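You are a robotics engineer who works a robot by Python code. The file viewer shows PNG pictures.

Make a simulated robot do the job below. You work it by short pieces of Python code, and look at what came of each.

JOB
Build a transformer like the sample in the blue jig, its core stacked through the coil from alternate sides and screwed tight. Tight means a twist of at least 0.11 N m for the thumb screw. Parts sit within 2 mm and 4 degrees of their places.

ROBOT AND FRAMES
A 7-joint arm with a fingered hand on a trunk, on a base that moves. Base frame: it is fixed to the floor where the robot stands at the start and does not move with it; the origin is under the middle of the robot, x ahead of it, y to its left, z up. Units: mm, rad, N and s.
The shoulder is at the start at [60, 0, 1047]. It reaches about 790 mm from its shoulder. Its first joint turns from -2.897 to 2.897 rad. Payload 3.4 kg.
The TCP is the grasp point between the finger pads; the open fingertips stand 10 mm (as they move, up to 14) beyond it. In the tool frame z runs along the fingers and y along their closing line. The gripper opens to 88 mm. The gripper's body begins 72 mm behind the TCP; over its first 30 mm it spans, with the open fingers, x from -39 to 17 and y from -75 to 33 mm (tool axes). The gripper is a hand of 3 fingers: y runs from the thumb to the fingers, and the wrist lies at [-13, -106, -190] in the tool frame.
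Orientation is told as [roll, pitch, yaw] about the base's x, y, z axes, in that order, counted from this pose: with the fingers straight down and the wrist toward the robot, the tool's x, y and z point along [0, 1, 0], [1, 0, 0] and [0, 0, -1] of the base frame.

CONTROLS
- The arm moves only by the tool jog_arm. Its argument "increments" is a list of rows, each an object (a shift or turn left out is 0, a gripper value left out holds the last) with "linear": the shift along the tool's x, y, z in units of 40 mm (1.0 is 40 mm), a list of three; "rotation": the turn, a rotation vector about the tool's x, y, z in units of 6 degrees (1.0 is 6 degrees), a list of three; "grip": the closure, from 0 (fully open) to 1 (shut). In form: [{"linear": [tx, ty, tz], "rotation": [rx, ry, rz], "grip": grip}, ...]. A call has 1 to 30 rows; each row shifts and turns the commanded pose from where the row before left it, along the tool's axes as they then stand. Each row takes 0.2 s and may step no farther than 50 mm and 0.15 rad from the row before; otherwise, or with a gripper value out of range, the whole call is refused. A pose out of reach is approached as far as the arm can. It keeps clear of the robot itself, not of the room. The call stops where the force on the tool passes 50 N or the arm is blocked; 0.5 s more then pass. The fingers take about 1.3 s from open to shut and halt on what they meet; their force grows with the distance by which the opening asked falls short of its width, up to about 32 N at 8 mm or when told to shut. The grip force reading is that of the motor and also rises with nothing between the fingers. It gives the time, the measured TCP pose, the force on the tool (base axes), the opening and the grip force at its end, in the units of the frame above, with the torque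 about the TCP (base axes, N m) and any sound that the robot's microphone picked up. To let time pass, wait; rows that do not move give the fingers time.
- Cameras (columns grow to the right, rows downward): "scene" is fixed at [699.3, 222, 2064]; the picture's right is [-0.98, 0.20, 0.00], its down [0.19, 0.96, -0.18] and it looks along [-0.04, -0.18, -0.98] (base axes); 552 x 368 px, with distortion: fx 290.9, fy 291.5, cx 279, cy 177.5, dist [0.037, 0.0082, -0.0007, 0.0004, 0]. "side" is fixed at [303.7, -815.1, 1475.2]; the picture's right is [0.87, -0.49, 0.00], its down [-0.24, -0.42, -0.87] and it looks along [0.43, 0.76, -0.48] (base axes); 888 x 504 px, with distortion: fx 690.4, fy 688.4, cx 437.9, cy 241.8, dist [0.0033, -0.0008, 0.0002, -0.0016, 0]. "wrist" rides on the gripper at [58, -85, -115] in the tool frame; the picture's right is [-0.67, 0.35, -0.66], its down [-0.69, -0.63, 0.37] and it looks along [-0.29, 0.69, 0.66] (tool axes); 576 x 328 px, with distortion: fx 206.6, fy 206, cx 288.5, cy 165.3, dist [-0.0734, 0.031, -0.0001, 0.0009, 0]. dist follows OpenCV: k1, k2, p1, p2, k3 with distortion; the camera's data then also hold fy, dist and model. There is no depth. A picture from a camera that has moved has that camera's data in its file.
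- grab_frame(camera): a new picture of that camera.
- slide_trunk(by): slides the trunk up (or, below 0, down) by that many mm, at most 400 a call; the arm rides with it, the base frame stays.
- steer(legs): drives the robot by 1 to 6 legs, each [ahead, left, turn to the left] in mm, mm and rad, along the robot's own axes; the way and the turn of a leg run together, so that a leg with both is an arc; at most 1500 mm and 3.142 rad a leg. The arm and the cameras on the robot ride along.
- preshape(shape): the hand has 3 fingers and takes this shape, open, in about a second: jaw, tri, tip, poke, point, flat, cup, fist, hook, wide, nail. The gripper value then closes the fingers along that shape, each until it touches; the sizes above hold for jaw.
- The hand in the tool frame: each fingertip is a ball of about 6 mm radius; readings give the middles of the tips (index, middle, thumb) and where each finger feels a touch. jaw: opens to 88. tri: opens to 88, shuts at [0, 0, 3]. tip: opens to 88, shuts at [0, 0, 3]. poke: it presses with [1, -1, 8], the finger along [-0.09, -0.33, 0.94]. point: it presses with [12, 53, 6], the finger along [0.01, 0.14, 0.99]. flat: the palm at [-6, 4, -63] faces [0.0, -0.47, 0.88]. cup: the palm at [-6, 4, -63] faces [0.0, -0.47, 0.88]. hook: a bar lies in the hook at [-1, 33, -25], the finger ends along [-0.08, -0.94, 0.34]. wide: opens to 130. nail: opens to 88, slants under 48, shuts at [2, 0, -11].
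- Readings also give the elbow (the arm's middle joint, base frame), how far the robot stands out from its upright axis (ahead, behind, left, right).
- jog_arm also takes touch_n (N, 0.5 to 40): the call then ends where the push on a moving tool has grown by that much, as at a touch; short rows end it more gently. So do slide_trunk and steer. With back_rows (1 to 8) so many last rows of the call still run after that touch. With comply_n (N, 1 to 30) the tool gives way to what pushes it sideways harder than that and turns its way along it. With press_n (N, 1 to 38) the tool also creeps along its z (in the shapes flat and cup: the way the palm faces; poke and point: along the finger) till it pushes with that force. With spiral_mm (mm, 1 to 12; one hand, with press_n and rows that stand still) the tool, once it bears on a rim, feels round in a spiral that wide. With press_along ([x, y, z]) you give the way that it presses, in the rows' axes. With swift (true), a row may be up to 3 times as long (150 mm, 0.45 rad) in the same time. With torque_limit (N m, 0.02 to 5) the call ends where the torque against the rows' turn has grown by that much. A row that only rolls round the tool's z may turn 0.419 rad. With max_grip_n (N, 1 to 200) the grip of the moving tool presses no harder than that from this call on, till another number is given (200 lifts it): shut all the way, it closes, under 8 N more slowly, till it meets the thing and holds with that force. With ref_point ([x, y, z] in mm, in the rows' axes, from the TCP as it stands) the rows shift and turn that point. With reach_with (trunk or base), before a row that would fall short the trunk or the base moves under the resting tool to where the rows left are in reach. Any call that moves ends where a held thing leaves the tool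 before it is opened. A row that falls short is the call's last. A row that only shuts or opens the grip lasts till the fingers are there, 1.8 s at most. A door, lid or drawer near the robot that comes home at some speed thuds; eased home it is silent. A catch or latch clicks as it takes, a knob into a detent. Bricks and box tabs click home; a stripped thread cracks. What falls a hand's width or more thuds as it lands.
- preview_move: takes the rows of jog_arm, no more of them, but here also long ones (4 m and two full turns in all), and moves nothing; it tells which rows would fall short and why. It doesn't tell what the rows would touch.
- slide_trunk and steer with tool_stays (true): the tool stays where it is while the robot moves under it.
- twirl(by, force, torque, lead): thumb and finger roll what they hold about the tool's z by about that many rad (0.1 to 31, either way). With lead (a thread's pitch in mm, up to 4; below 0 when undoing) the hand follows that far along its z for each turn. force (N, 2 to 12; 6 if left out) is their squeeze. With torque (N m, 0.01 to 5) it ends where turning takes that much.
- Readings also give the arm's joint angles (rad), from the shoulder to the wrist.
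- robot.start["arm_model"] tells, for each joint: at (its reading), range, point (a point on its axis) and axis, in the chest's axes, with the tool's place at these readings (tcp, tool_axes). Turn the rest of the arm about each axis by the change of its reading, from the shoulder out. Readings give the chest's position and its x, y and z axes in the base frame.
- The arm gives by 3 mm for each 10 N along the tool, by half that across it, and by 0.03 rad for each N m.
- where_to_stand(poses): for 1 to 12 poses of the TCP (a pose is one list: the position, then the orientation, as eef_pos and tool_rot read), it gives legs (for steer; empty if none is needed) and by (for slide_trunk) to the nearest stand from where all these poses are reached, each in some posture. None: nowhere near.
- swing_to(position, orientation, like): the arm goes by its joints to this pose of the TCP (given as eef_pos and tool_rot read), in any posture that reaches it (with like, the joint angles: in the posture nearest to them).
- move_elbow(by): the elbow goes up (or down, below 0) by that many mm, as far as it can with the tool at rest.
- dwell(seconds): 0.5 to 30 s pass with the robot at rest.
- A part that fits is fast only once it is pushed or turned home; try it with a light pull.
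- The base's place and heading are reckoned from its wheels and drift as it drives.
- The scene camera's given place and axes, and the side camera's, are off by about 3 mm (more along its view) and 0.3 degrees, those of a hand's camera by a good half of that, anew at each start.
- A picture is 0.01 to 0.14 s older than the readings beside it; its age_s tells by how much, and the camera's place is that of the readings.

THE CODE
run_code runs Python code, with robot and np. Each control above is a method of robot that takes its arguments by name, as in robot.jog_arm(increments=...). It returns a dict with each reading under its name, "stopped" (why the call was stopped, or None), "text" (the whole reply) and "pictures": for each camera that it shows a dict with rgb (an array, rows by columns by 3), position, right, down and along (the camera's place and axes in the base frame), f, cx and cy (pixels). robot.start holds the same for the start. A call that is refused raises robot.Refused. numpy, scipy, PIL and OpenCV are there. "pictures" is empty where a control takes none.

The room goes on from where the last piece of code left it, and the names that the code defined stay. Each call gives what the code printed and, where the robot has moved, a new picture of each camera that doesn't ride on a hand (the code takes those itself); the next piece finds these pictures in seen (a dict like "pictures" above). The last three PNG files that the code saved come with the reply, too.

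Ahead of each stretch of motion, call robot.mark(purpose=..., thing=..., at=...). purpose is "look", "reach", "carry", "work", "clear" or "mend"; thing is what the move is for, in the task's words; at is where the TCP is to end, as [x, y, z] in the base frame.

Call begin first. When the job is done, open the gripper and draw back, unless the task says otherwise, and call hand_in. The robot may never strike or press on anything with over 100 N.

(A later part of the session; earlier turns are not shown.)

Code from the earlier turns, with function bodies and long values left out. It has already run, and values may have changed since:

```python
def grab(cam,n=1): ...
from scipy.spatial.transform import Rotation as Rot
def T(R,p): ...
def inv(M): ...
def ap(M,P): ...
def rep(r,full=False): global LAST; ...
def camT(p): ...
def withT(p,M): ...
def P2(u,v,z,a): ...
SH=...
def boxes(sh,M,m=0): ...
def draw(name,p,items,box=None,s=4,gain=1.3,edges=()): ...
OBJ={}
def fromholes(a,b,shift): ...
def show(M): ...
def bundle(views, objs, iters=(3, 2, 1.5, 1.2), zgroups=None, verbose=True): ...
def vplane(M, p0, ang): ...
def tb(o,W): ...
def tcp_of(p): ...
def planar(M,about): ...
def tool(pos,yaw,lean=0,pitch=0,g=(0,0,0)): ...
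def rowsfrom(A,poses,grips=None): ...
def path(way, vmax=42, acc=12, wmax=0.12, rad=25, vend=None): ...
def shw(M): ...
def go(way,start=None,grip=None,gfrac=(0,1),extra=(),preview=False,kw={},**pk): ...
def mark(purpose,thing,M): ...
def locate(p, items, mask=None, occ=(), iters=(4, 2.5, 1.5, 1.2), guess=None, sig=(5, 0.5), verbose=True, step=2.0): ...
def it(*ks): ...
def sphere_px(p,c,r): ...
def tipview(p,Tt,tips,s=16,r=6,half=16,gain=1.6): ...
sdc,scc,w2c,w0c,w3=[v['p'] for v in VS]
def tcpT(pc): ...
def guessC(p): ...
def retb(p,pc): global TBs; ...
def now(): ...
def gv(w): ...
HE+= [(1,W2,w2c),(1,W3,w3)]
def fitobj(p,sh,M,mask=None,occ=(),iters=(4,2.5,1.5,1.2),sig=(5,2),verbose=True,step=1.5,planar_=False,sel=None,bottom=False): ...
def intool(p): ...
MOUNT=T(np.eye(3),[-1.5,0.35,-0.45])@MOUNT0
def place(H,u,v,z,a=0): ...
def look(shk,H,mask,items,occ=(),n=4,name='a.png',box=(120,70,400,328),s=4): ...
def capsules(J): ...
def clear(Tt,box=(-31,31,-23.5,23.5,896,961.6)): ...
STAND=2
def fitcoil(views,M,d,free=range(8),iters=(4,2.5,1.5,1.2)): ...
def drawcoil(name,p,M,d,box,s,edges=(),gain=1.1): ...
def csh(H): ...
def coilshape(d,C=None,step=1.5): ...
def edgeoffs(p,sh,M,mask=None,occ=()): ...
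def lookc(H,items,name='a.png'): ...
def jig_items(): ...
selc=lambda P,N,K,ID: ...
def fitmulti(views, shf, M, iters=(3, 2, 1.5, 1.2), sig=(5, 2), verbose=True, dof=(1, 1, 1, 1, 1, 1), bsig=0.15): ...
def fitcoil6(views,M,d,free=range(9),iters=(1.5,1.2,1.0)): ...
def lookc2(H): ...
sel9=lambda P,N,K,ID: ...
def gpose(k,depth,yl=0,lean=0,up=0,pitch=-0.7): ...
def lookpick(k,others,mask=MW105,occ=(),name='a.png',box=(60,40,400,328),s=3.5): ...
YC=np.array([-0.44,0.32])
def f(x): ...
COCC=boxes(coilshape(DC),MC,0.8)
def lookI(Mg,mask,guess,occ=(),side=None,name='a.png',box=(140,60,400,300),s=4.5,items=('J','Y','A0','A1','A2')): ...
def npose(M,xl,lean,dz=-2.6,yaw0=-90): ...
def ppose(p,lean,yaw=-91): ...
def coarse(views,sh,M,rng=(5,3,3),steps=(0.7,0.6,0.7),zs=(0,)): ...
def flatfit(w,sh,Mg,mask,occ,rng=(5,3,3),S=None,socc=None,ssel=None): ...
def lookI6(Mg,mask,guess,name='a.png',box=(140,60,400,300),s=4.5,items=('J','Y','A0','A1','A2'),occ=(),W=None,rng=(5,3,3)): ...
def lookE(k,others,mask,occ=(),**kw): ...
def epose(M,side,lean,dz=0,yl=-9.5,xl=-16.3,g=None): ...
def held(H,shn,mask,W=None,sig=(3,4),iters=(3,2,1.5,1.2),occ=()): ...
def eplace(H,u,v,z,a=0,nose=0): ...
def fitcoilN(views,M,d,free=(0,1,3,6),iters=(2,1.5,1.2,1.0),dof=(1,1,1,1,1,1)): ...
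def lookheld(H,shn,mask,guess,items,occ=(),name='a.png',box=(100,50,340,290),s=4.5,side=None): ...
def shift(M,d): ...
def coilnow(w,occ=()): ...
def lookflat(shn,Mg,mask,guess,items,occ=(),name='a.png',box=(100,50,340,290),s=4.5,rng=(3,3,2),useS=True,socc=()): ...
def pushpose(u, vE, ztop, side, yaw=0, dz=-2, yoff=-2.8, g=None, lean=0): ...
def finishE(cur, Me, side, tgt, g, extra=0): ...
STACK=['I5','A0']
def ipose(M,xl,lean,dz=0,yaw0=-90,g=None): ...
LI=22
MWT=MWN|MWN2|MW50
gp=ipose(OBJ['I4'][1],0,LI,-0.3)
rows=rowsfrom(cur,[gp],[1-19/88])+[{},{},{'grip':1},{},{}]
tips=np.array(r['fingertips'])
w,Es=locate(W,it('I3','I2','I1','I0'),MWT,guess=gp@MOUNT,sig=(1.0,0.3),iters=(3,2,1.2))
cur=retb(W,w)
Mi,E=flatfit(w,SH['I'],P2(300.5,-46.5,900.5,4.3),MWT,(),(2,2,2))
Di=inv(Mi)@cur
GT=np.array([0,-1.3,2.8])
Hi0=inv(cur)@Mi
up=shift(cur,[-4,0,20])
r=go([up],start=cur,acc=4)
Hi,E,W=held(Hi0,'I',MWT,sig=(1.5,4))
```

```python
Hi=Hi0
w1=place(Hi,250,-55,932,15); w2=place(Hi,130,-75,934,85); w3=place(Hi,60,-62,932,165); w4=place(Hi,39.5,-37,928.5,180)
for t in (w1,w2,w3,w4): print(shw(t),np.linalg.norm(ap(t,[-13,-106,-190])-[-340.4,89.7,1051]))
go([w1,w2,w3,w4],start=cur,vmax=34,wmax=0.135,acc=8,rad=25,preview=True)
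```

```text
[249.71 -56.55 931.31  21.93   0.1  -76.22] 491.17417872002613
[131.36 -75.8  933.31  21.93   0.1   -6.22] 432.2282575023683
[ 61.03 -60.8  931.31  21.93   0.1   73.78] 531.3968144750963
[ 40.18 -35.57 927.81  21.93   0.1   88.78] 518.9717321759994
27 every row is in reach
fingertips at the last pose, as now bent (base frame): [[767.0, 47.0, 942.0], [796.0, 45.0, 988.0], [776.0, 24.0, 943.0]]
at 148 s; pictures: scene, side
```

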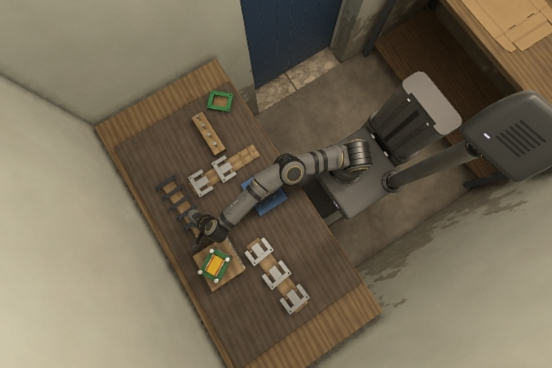

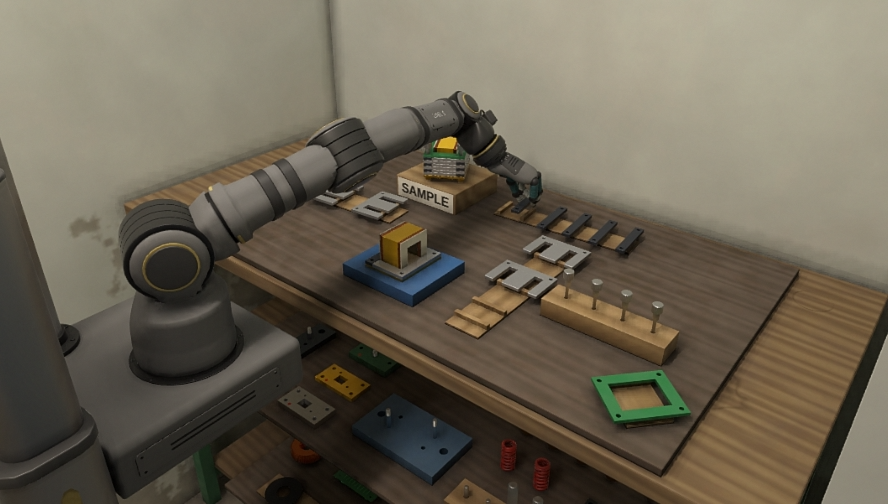

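```python
cur=up.copy()
r=go([w1,w2,w3,w4],start=cur,vmax=34,wmax=0.135,acc=8,rad=25)
def stackocc(m=-0.5): return sum([boxes(SH[OBJ[k][0]],OBJ[k][1],m) for k in STACK],[])
cur,Hi2,w=lookheld(Hi,'I',MWT,w4,('J','A0','I5','B0'),occ=[],box=(130,40,370,280),s=4.5)
```

```text
t 154.1 pos [776.1, 39.4, 925.6] rot [0.374, 0.004, 1.92] F [-0.5, 0.2, 1.3] M [0.01, 0.0, 0.02] w 8.9 gf 8.1 stop None
   touch [[1.0, 8.6, 4.0], None, [1.4, -8.3, 2.7]]
   joints allow a turn about the tool's z of [3.84, -0.349]
  now [ 40.87 -34.14 928.41  21.51   0.38  88.53] err [0.69 1.44 0.6 ] q [-2.1  -1.19 -1.96  1.13 -0.4   1.74 -1.44] tips [[0.8, 10.1, 3.6], [-6.7, -1.8, -49.3], [1.2, -12.6, 1.4]]
locate n 213 mad 0.086 bias [ 0.02 -0.05] dpos [-1.5   3.24 -0.57] drot [-0.45 -0.77 -0.39]
tcp [ 40.99 -33.43 926.75  21.15   0.53  88.38] part [  39.91  -33.99  927.11    2.22   -2.84 -179.68] slip [ 0.38 -0.86 -0.33  1.77 -3.6   0.74]
at 154 s; pictures: scene, side, a.png
```

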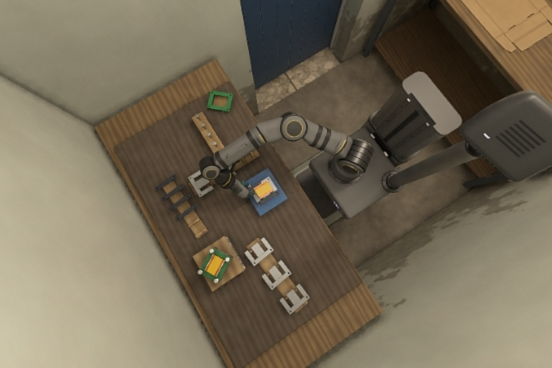

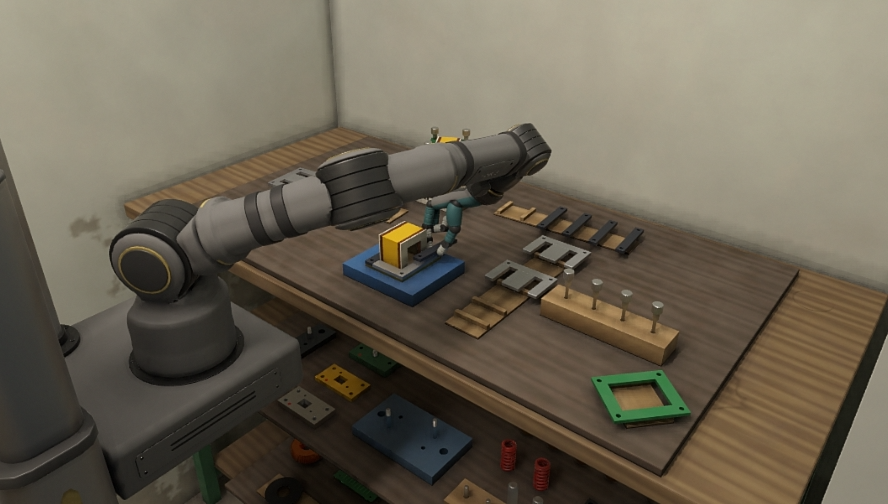

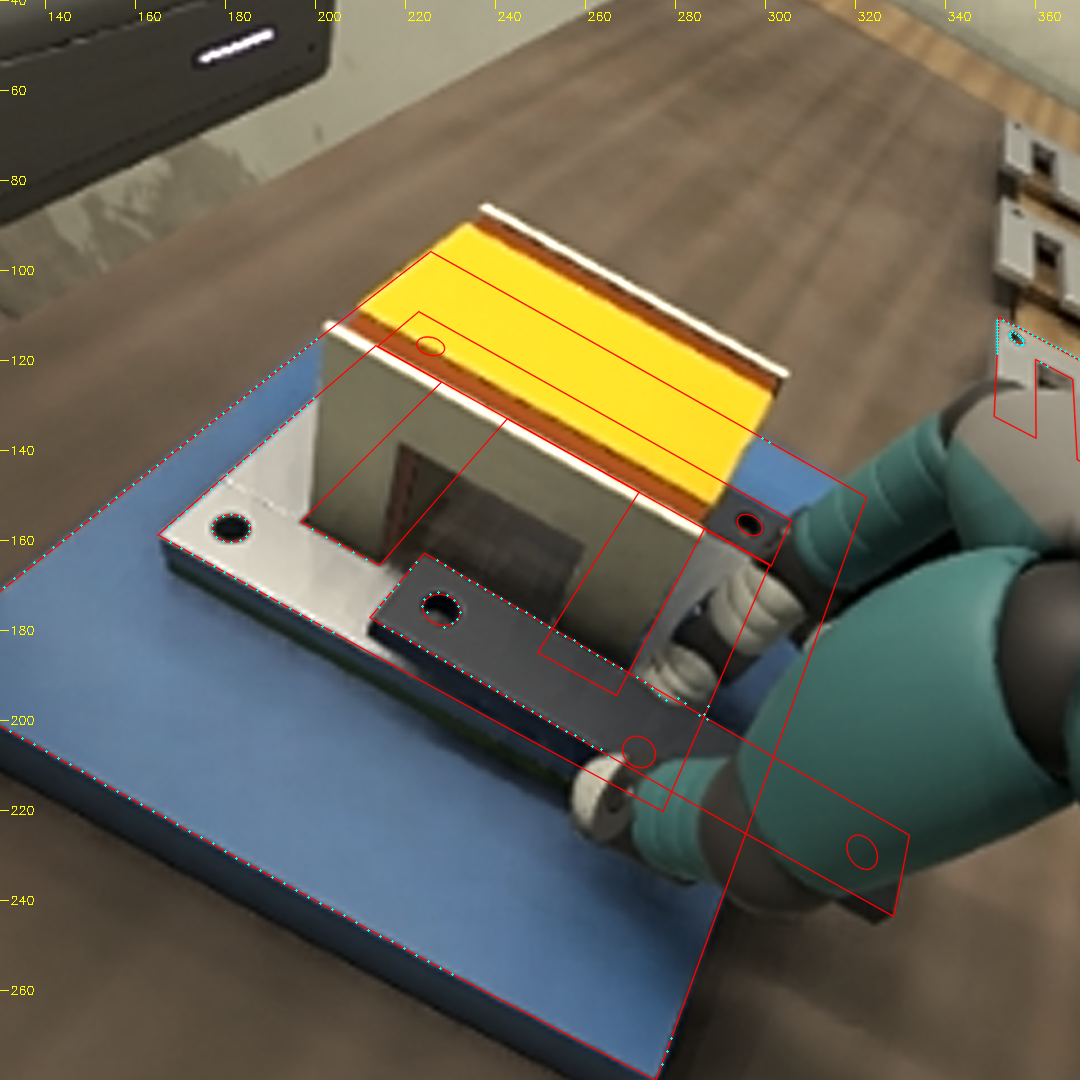

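```python
dn=shift(cur,[-0.8,1.2,-1.7])
Mg=P2(39.1,-32.8,922,180.3)
GT=np.array([0,-1.3,2.8])
def tpose(M,xl,lean,dz,yaw0=-91.3): return tool(ap(M,[xl,0,dz]),show(M)[5]+yaw0,lean,0,GT)
m=tpose(Mg,-18,18,1.0); e=tpose(Mg,-42.5,12,-2.0)
rows=rowsfrom(cur,path([cur,dn],acc=1.0))+[{},{'grip':1-25/88},{},{}]
r=robot.jog_arm(increments=rows); rep(r)
mark('reach','I plate',e)
ps=path([dn,m,e],vmax=14,acc=4,rad=6)
r=robot.jog_arm(increments=rowsfrom(dn,ps)+[{}]); rep(r)
def lookI(Mg,mask,guess,items,rng=(3,2,2),box=(130,40,370,280),useS=True,name='a.png'):
    W=grab('wrist',5); sh=SH['I']
    w,Es=locate(W,it(*items),mask,occ=COCC+boxes(sh,Mg,2.5)+stackocc(),guess=guess@MOUNT,sig=(3,0.5),iters=(4,2.5,1.5,1.2)); c=retb(W,w); HE.append((STAND,W,w)); print('tcp',shw(c))
    S=withT(grab('side',6),camT(sdc)) if useS else None
    M,E=flatfit(w,sh,Mg,mask,COCC,rng,S=S,socc=COCC)
    if name:
        draw(name,w,[(sh,M)]+it(*items),box,4.5,gain=1.3,edges=Es+E[:1])
        if useS: draw('b.png',S,[(sh,M)],(355,205,475,290),9,edges=E[1:])
    return c,M,w
cur,Mi,w=lookI(Mg,MWT,e,('J','A0','I5','B0','B1'))
print(ap(inv(Mi)@cur,GT))
```

```text
t 156.8 pos [776.0, 40.6, 924.8] rot [0.374, 0.001, 1.92] F [-0.2, -0.2, 5.4] M [0.08, 0.06, 0.03] w 28.6 gf 0.1 stop None
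   mean force [-0.09, -0.94, 4.85]
   touch [[-5.2, 21.1, 9.3], None, None]
   joints allow a turn about the tool's z of [3.84, -0.349]
t 158.7 pos [814.3, 57.2, 921.5] rot [0.218, -0.008, 1.925] F [0.0, 0.0, 0.0] M [-0.01, -0.01, -0.04] w 27.6 gf 0.1 stop None
   joints allow a turn about the tool's z of [3.84, -0.349]
locate n 639 mad 0.099 bias [ 0.13 -0.05] dpos [ 1.26 -0.46 -0.22] drot [ 0.17  0.32 -0.29]
tcp [ 83.2  -31.54 922.59  12.33  -0.17  88.71]
fitmulti [(130, 0.072), (162, 0.124)] bias [-0.12 -0.02 -0.03  0.04]
flat [ 39.76 -35.2  922.     0.     0.   179.62] | 6dof [ 39.77 -35.02 921.74   0.95  -0.06 179.69]
[-42.79  -2.66  -2.15]
at 159 s; pictures: scene, side, a.png, b.png
```

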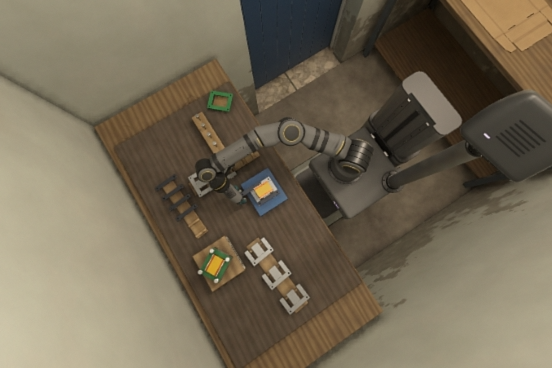

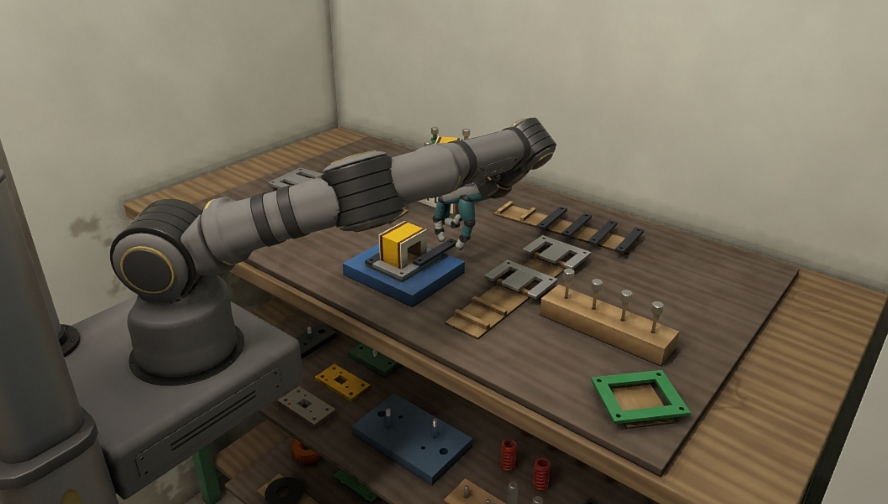

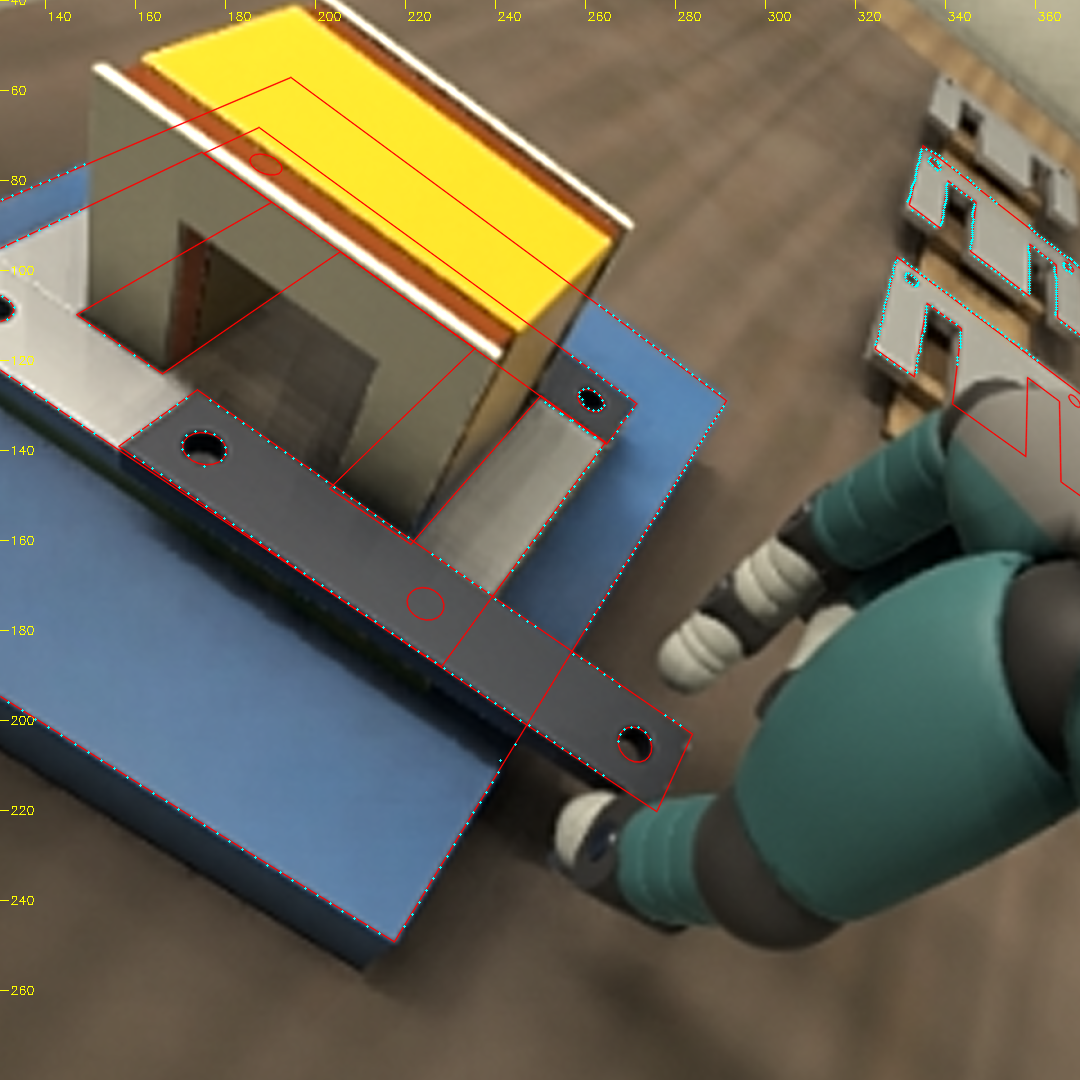

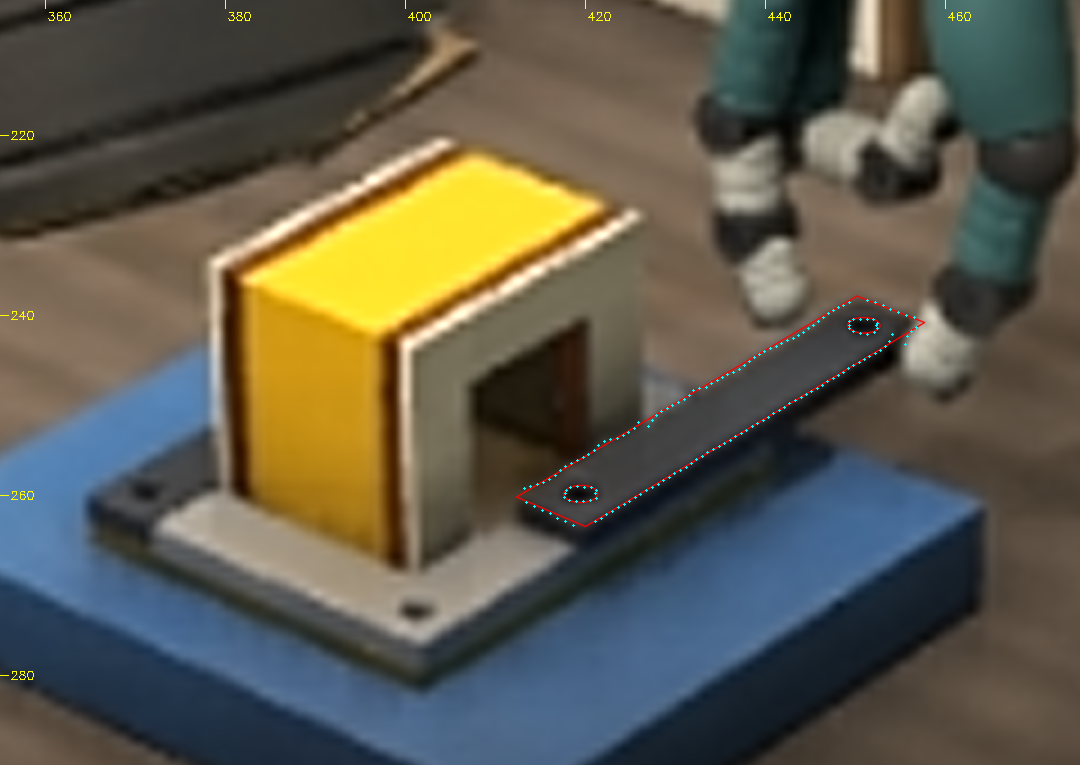

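```python
e=tpose(Mi,-42.5,12,-1.8); print(e[:3,3]-cur[:3,3])
rows=rowsfrom(cur,path([cur,e],acc=1.5))+[{'grip':1-18/88},{},{'grip':1},{},{}]
r=robot.jog_arm(increments=rows,max_grip_n=8); rep(r)
cur,Mi,w=lookI(Mi,MWT,e,('J','A0','I5','B0','B1'),rng=(1.5,1.5,2))
Di=inv(Mi)@cur; print(ap(Di,GT),[None if t is None else ap(Di,t) for t in r['touch']])
M0,E=flatfit(w,SH['E'],OBJ['A0'][1],MWT,COCC+boxes(SH['I'],Mi,1),(1,1,1))
```

```text
[-0.31 -2.66  0.35]
t 161.9 pos [814.7, 53.3, 921.5] rot [0.211, -0.001, 1.925] F [0.6, 0.6, 0.4] M [0.03, 0.02, 0.01] w 15.0 gf 8.0 stop None
   mean force [0.14, 0.04, -0.12]
   touch [[0.3, 8.8, 3.2], None, [0.2, -7.1, 2.1]]
   joints allow a turn about the tool's z of [3.84, -0.349]
locate n 650 mad 0.098 bias [ 0.12 -0.01] dpos [-0.49  0.53 -0.56] drot [-0.05 -0.06  0.37]
tcp [ 81.99 -33.55 922.35  11.93   0.05  88.69]
fitmulti [(136, 0.084), (152, 0.11)] bias [-0.12 -0.04 -0.05  0.05]
flat [  39.95  -34.46  922.      0.      0.   -178.05] | 6dof [  39.93  -34.24  921.69    0.73   -0.05 -178.01]
[-41.39   1.79  -2.39] [array([-41.59,  -8.31,  -2.73]), None, array([-41.01,   7.58,  -1.66])]
fitmulti [(107, 0.102)] bias [-0.08 -0.06]
flat [ -0.47  -0.11 916.     0.     0.     0.04] | 6dof [ -0.33  -0.09 916.03   0.27   0.72   0.46]
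at 162 s; pictures: scene, side, a.png, b.png
```

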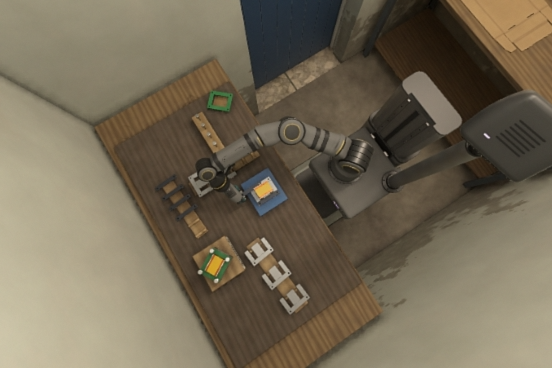

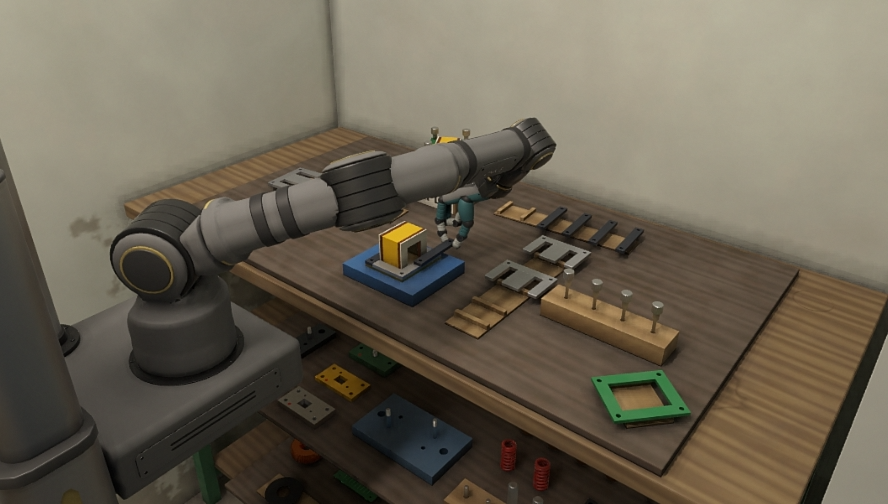

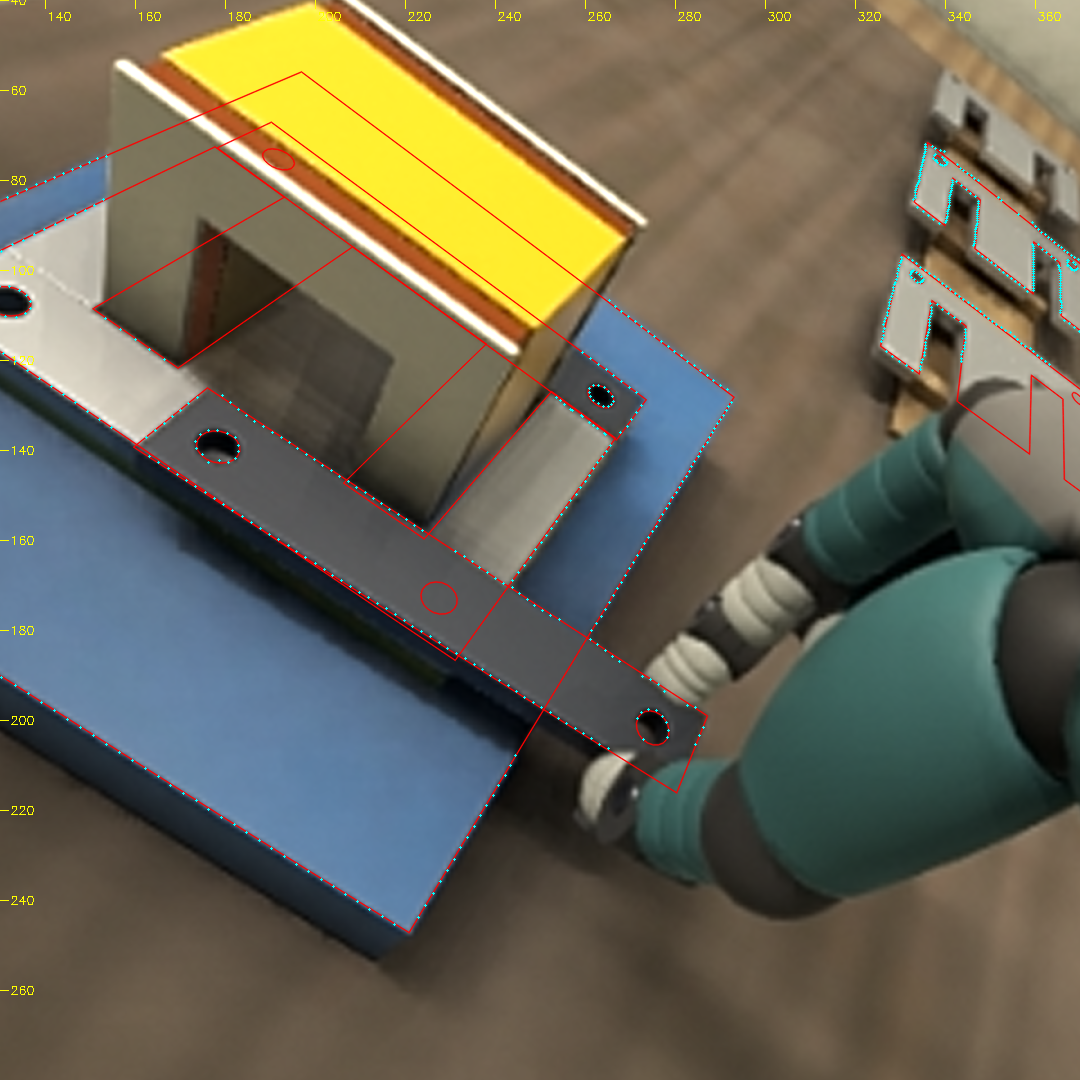

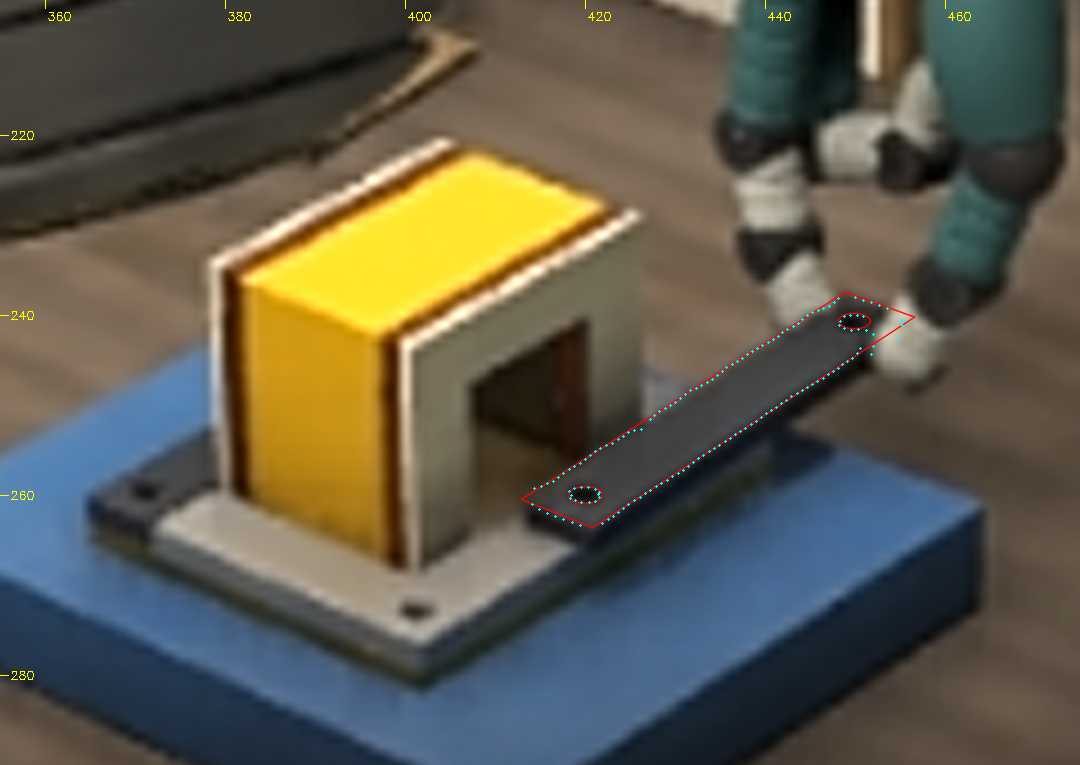

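```python
Hi=inv(cur)@Mi
s1=shift(place(Hi,25,-33.0,922,180.6),[0,0,3.7]); s2=shift(place(Hi,1.6,-32.5,922,180.3),[0,0,3.7])
mark('carry','I plate',shift(place(Hi,YC[0],-31.68,922,180),[0,0,3.7]))
r=go([s1,s2],start=cur,vmax=7,acc=2.5,rad=4,extra=[{}])
def tiltI(u,v,ztop,a,lift):
    # I whose -x end (pinched at -41.5) is lifted, the far bottom edge on the stack
    t=np.arctan2(lift,89.5); return P2(u,v,ztop,a)@T(np.eye(3),[48,0,-6])@T(Rot.from_euler('y',t).as_matrix(),[0,0,0])@T(np.eye(3),[-48,0,6])
def untilt(M,ztop):
    p=ap(M,[0,0,-3]); return P2(p[0],p[1],ztop,np.degrees(np.arctan2(M[1,0],M[0,0])))
cur,Mi,w=lookI(tiltI(1.6,-32.5,922,180.3,3.7),MWT,s2,('J','A0','I5','B0','B1'),rng=(2,2,2)); print(show(untilt(Mi,922)))
```

```text
t 164.2 pos [779.6, 40.0, 926.9] rot [0.21, -0.002, 1.891] F [1.0, -0.8, 0.7] M [-0.01, -0.03, 0.01] w 15.4 gf 7.7 stop None
   touch [[0.2, 9.1, 3.4], None, [0.7, -6.9, 2.2]]
   joints allow a turn about the tool's z of [4.189, -0.698]
  now [ 44.14 -33.46 927.83  11.93   0.03  86.74] err [ 0.5  -0.65  1.78] q [-1.96 -1.15 -1.88  1.32 -0.41  1.56 -1.49] tips [[0.4, 12.3, 3.1], [-6.8, -1.8, -49.0], [0.2, -11.7, 2.5]]
locate n 431 mad 0.088 bias [ 0.14 -0.1 ] dpos [-0.63 -0.31  0.22] drot [ 0.03 -0.06 -0.29]
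tcp [ 43.56 -33.23 926.35  11.88   0.01  86.74]
fitmulti [(146, 0.042), (144, 0.075)] bias [-0.13 -0.   -0.01  0.09]
flat [   1.55  -32.84  923.99   -0.      2.37 -179.8 ] | 6dof [  1.47 -32.91 924.09   0.54   2.75 179.93]
[   1.67  -32.84  922.      0.      0.   -179.8 ]
at 164 s; pictures: scene, side, a.png, b.png
```

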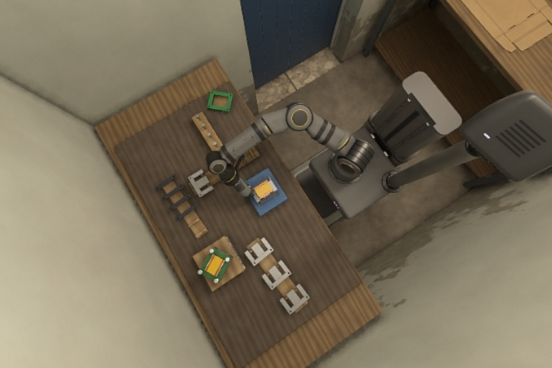

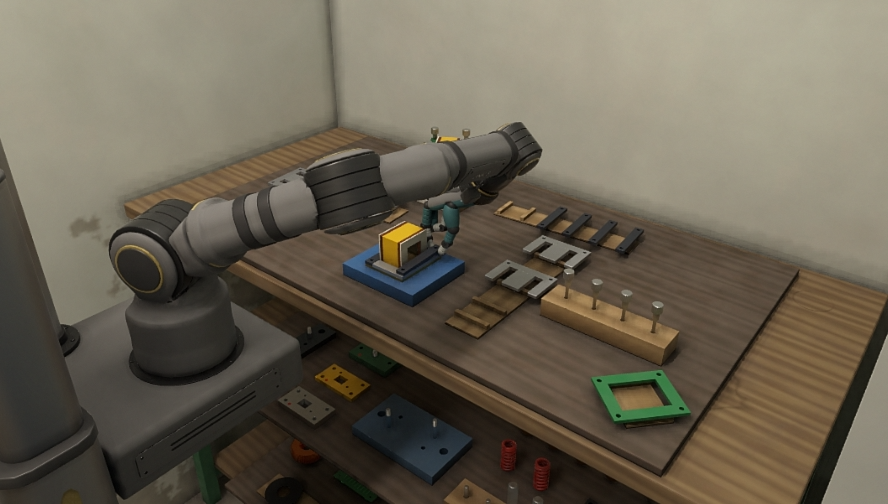

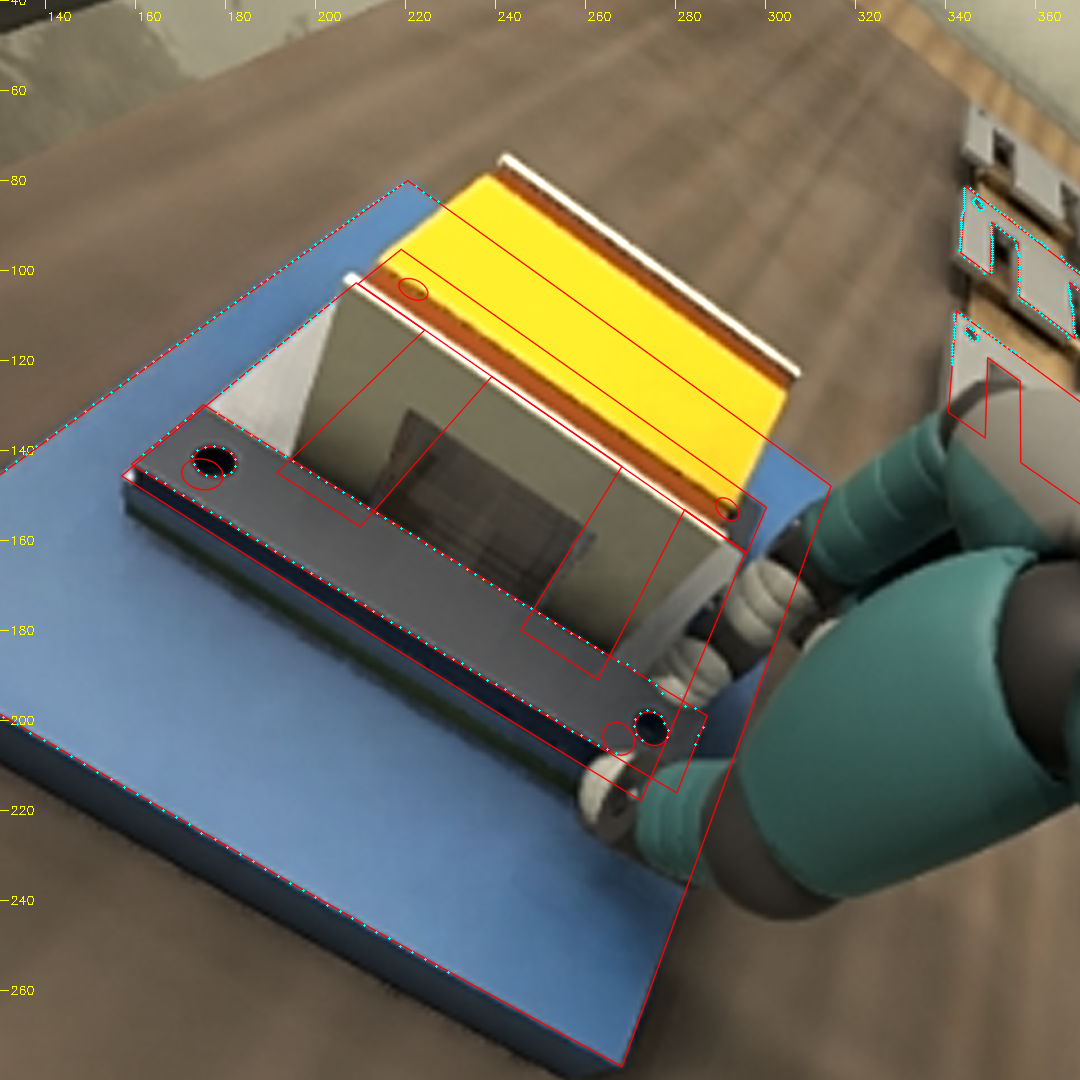

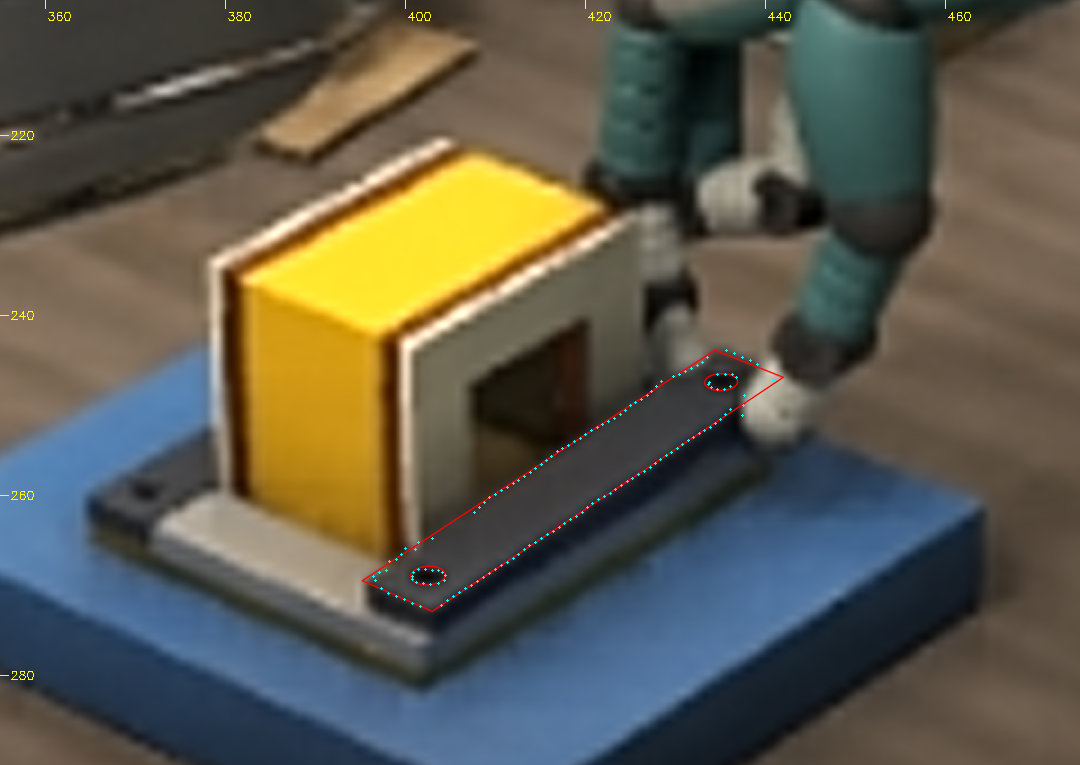

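```python
tI=P2(YC[0],YC[1]-32,922,180)
tg=tI@inv(untilt(Mi,922))@cur; print(tg[:3,3]-cur[:3,3])
r=go([tg],start=cur,acc=0.9,extra=[{}])
cur,Mi,w=lookI(tiltI(YC[0],-31.7,922,180,4),MWT,tg,('J','A0','I5','B0','B1'),rng=(1.5,1.5,1.5),name=None); print(show(untilt(Mi,922)))
```

```text
[-2.11  1.01  0.  ]
t 165.0 pos [776.0, 41.0, 925.8] rot [0.209, -0.003, 1.89] F [0.0, 0.2, -0.4] M [0.03, -0.01, 0.0] w 15.4 gf 7.8 stop None
   touch [[0.0, 9.1, 3.4], None, [-0.3, -7.4, 2.5]]
   joints allow a turn about the tool's z of [4.189, -0.698]
  now [ 42.59 -32.71 924.56  11.98   0.    86.79] err [ 1.14 -0.49 -1.79] q [-1.95 -1.14 -1.88  1.33 -0.41  1.55 -1.48] tips [[0.4, 12.3, 3.1], [-6.8, -1.8, -49.0], [0.2, -11.7, 2.5]]
locate n 430 mad 0.086 bias [ 0.14 -0.08] dpos [ 0.74 -0.51 -0.54] drot [0.05 0.07 0.16]
tcp [ 41.83 -32.52 925.85  11.95  -0.03  86.7 ]
fitmulti [(142, 0.051), (145, 0.084)] bias [-0.18 -0.03  0.01  0.09]
flat [  -0.21  -32.59  924.16    0.      2.56 -179.96] | 6dof [ -0.2  -32.63 924.22   0.61   2.66 179.97]
[  -0.08  -32.59  922.      0.      0.   -179.96]
at 165 s; pictures: scene, side
```

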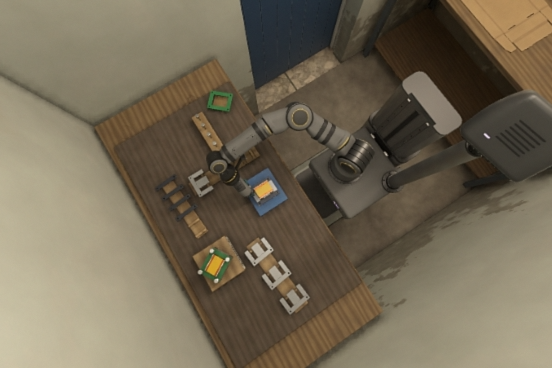

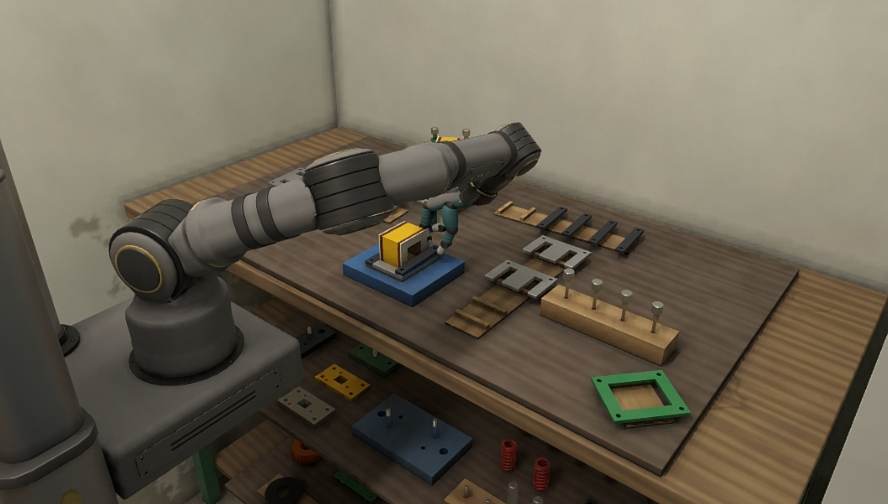

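```python
tg=shift(tI@inv(untilt(Mi,922))@cur,[0,0.15,0.3]); print(tg[:3,3]-cur[:3,3])
r=robot.jog_arm(increments=rowsfrom(cur,[tg])+[{},{}]); rep(r)
cur,Mi,w=lookI(tiltI(YC[0],-31.7,922,180,4),MWT,tg,('J','A0','I5','B0','B1'),rng=(1.5,1.5,1.5),name=None); Mu=untilt(Mi,922); print(show(Mu))
if np.abs(Mu[:2,3]-tI[:2,3]).max()<0.45:
    mark('clear','I plate',shift(cur,[12,0,25]))
    r=robot.jog_arm(increments=[{'grip':1-23/88},{},{}]); rep(r)
    cur,Mi,w=lookI(Mu,MWT,cur,('J','A0','I5','B0','B1'),rng=(1.5,1.5,1.5))
```

```text
[-0.36  1.03  0.3 ]
t 165.7 pos [775.4, 42.4, 924.6] rot [0.209, -0.003, 1.89] F [0.7, -1.2, -0.3] M [-0.02, -0.01, 0.04] w 16.0 gf 8.4 stop None
   mean force [0.83, -0.71, -0.21]
   touch [[-0.3, 8.1, 2.1], None, [0.5, -8.5, 2.3]]
   joints allow a turn about the tool's z of [4.189, -0.698]
locate n 427 mad 0.079 bias [ 0.13 -0.14] dpos [0.04 0.17 0.07] drot [-0.1  -0.06  0.07]
tcp [ 41.52 -31.5  926.11  11.88   0.06  86.73]
fitmulti [(129, 0.049), (135, 0.104)] bias [-0.15 -0.01  0.    0.  ]
flat [  -0.53  -32.09  924.15    0.02    2.56 -179.46] | 6dof [  -0.54  -31.99  923.99    1.05    2.62 -179.5 ]
[  -0.39  -32.09  922.      0.      0.   -179.46]
t 167.5 pos [775.3, 42.7, 924.9] rot [0.209, -0.003, 1.89] F [-0.1, 0.6, -0.3] M [0.01, -0.03, 0.02] w 22.3 gf 0.0 stop None
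   mean force [0.3, -0.42, 0.15]
   joints allow a turn about the tool's z of [4.189, -0.698]
locate n 423 mad 0.076 bias [ 0.15 -0.12] dpos [-0.05  0.2  -0.04] drot [ 0.07  0.03 -0.01]
tcp [ 41.42 -31.15 926.15  11.91  -0.01  86.72]
fitmulti [(136, 0.047), (146, 0.092)] bias [-0.19 -0.07  0.    0.04]
flat [  -0.42  -32.57  922.      0.      0.   -179.17] | 6dof [  -0.5   -32.44  921.79   -0.44    0.07 -179.2 ]
at 168 s; pictures: scene, side, a.png, b.png
```

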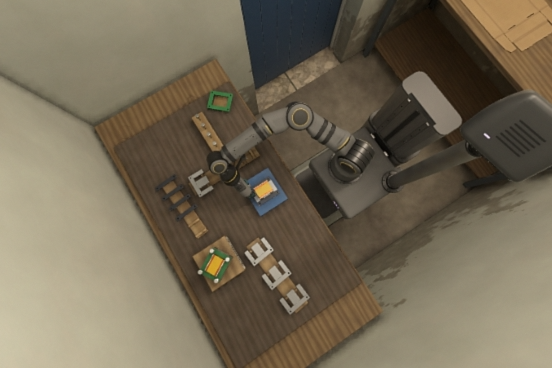

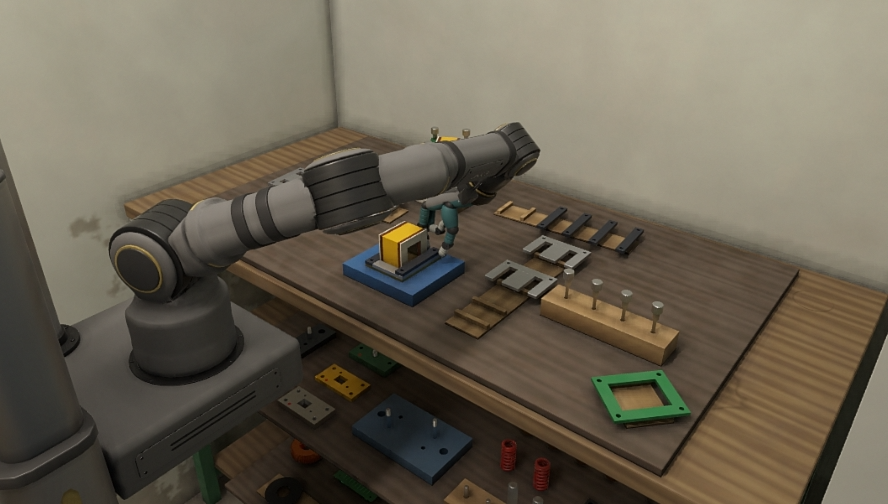

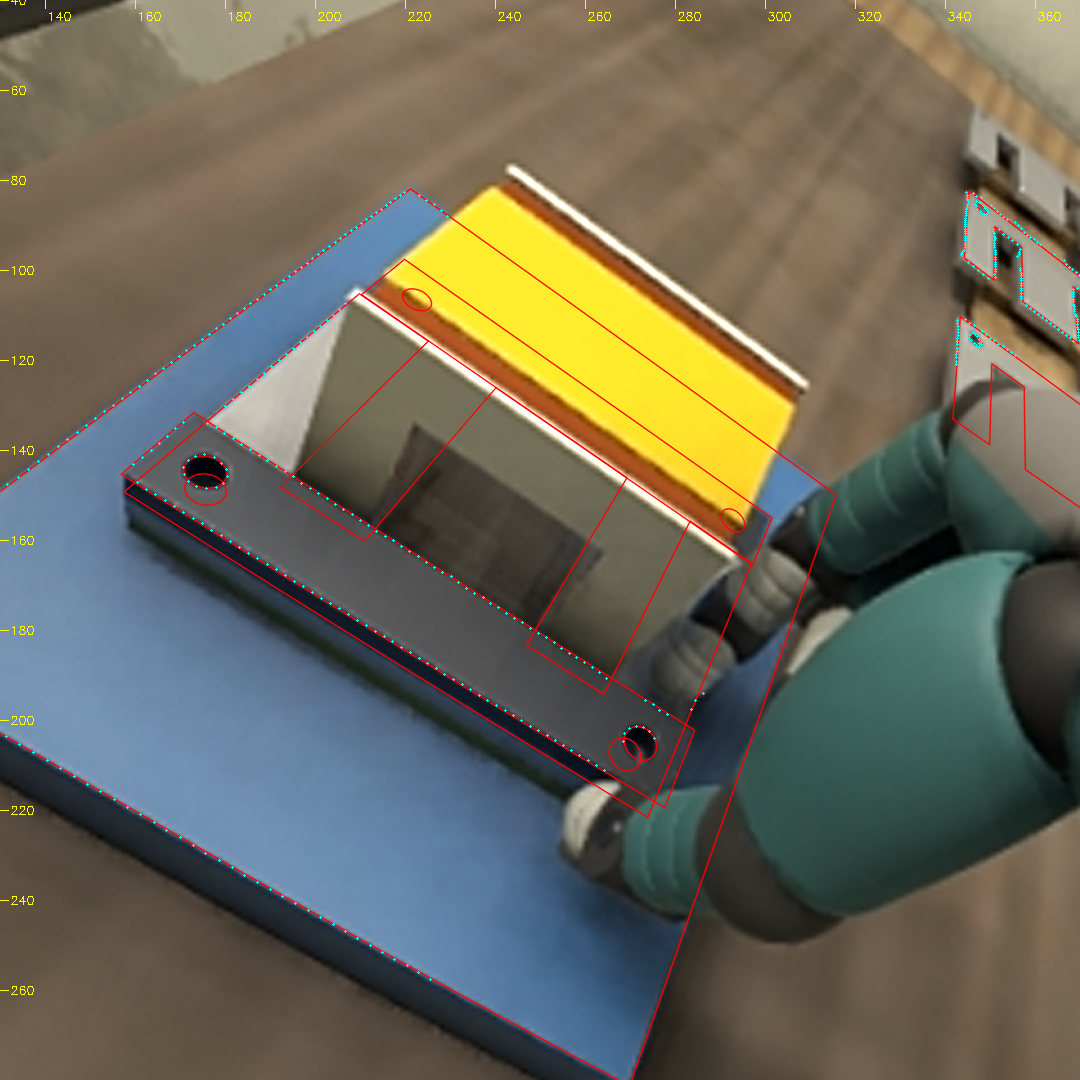

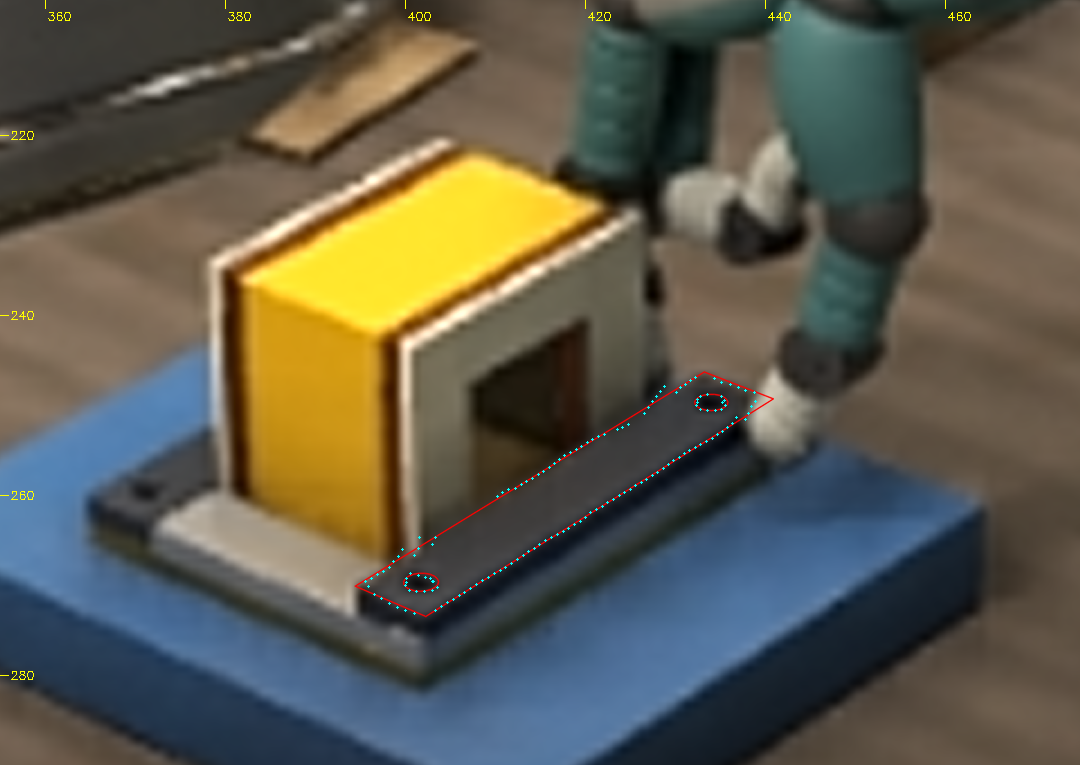

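```python
OBJ['I4']=('I',Mi)
PUT=np.array([6.35,0,2.8])
k1=shift(cur,[10,-4,16]); k2=tool([35,-62,945],45,5); k3=tool([-4,-45,931],0.3,0,0,PUT); k4=tool([-4,-42.3,919.7],0.3,0,0,PUT)
mark('mend','I plate',tool([-4,-39.68,919.7],0.3,0,0,PUT))
r=go([k1,k2,k3,k4],start=cur,vmax=36,wmax=0.14,acc=8,rad=12,vend=4,grip=1-40/88,gfrac=(0.25,1),extra=[{}])
MW40=MWT
cur,Mi,w=lookI(Mi,MW40,k4,('J','A0','I5','I3','I2'),rng=(1,1,1),box=(100,50,340,290)); print(ap(cur,PUT))
```

```text
t 171.7 pos [739.7, 8.3, 921.8] rot [0.001, 0.005, 0.386] F [-0.3, -0.1, 0.1] M [0.02, 0.04, 0.01] w 39.5 gf 0.0 stop None
   joints allow a turn about the tool's z of [0.175, -3.316]
  now [ -4.97 -49.3  924.06  -0.01   0.5    0.45] err [-1.   -0.65  1.56] q [-1.04 -0.37 -1.54  2.35 -0.07  0.26 -0.54] tips [[-0.1, 25.4, 2.4], [-7.0, -2.9, -40.3], [-0.5, -25.8, 1.1]]
locate n 483 mad 0.115 bias [-0.08 -0.18] dpos [ 1.09 -0.52  1.67] drot [-0.12  0.51  0.14]
tcp [ -3.76 -49.2  923.53  -0.11   0.51   0.44]
fitmulti [(47, 0.165), (89, 0.569)] bias [-0.14  0.04 -0.06  0.02]
flat [  -0.36  -31.23  922.      0.      0.   -179.33] | 6dof [   0.21  -31.34  920.79    0.01   -0.21 -179.09]
[ -3.84 -42.86 920.72]
at 172 s; pictures: scene, side, a.png, b.png
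```

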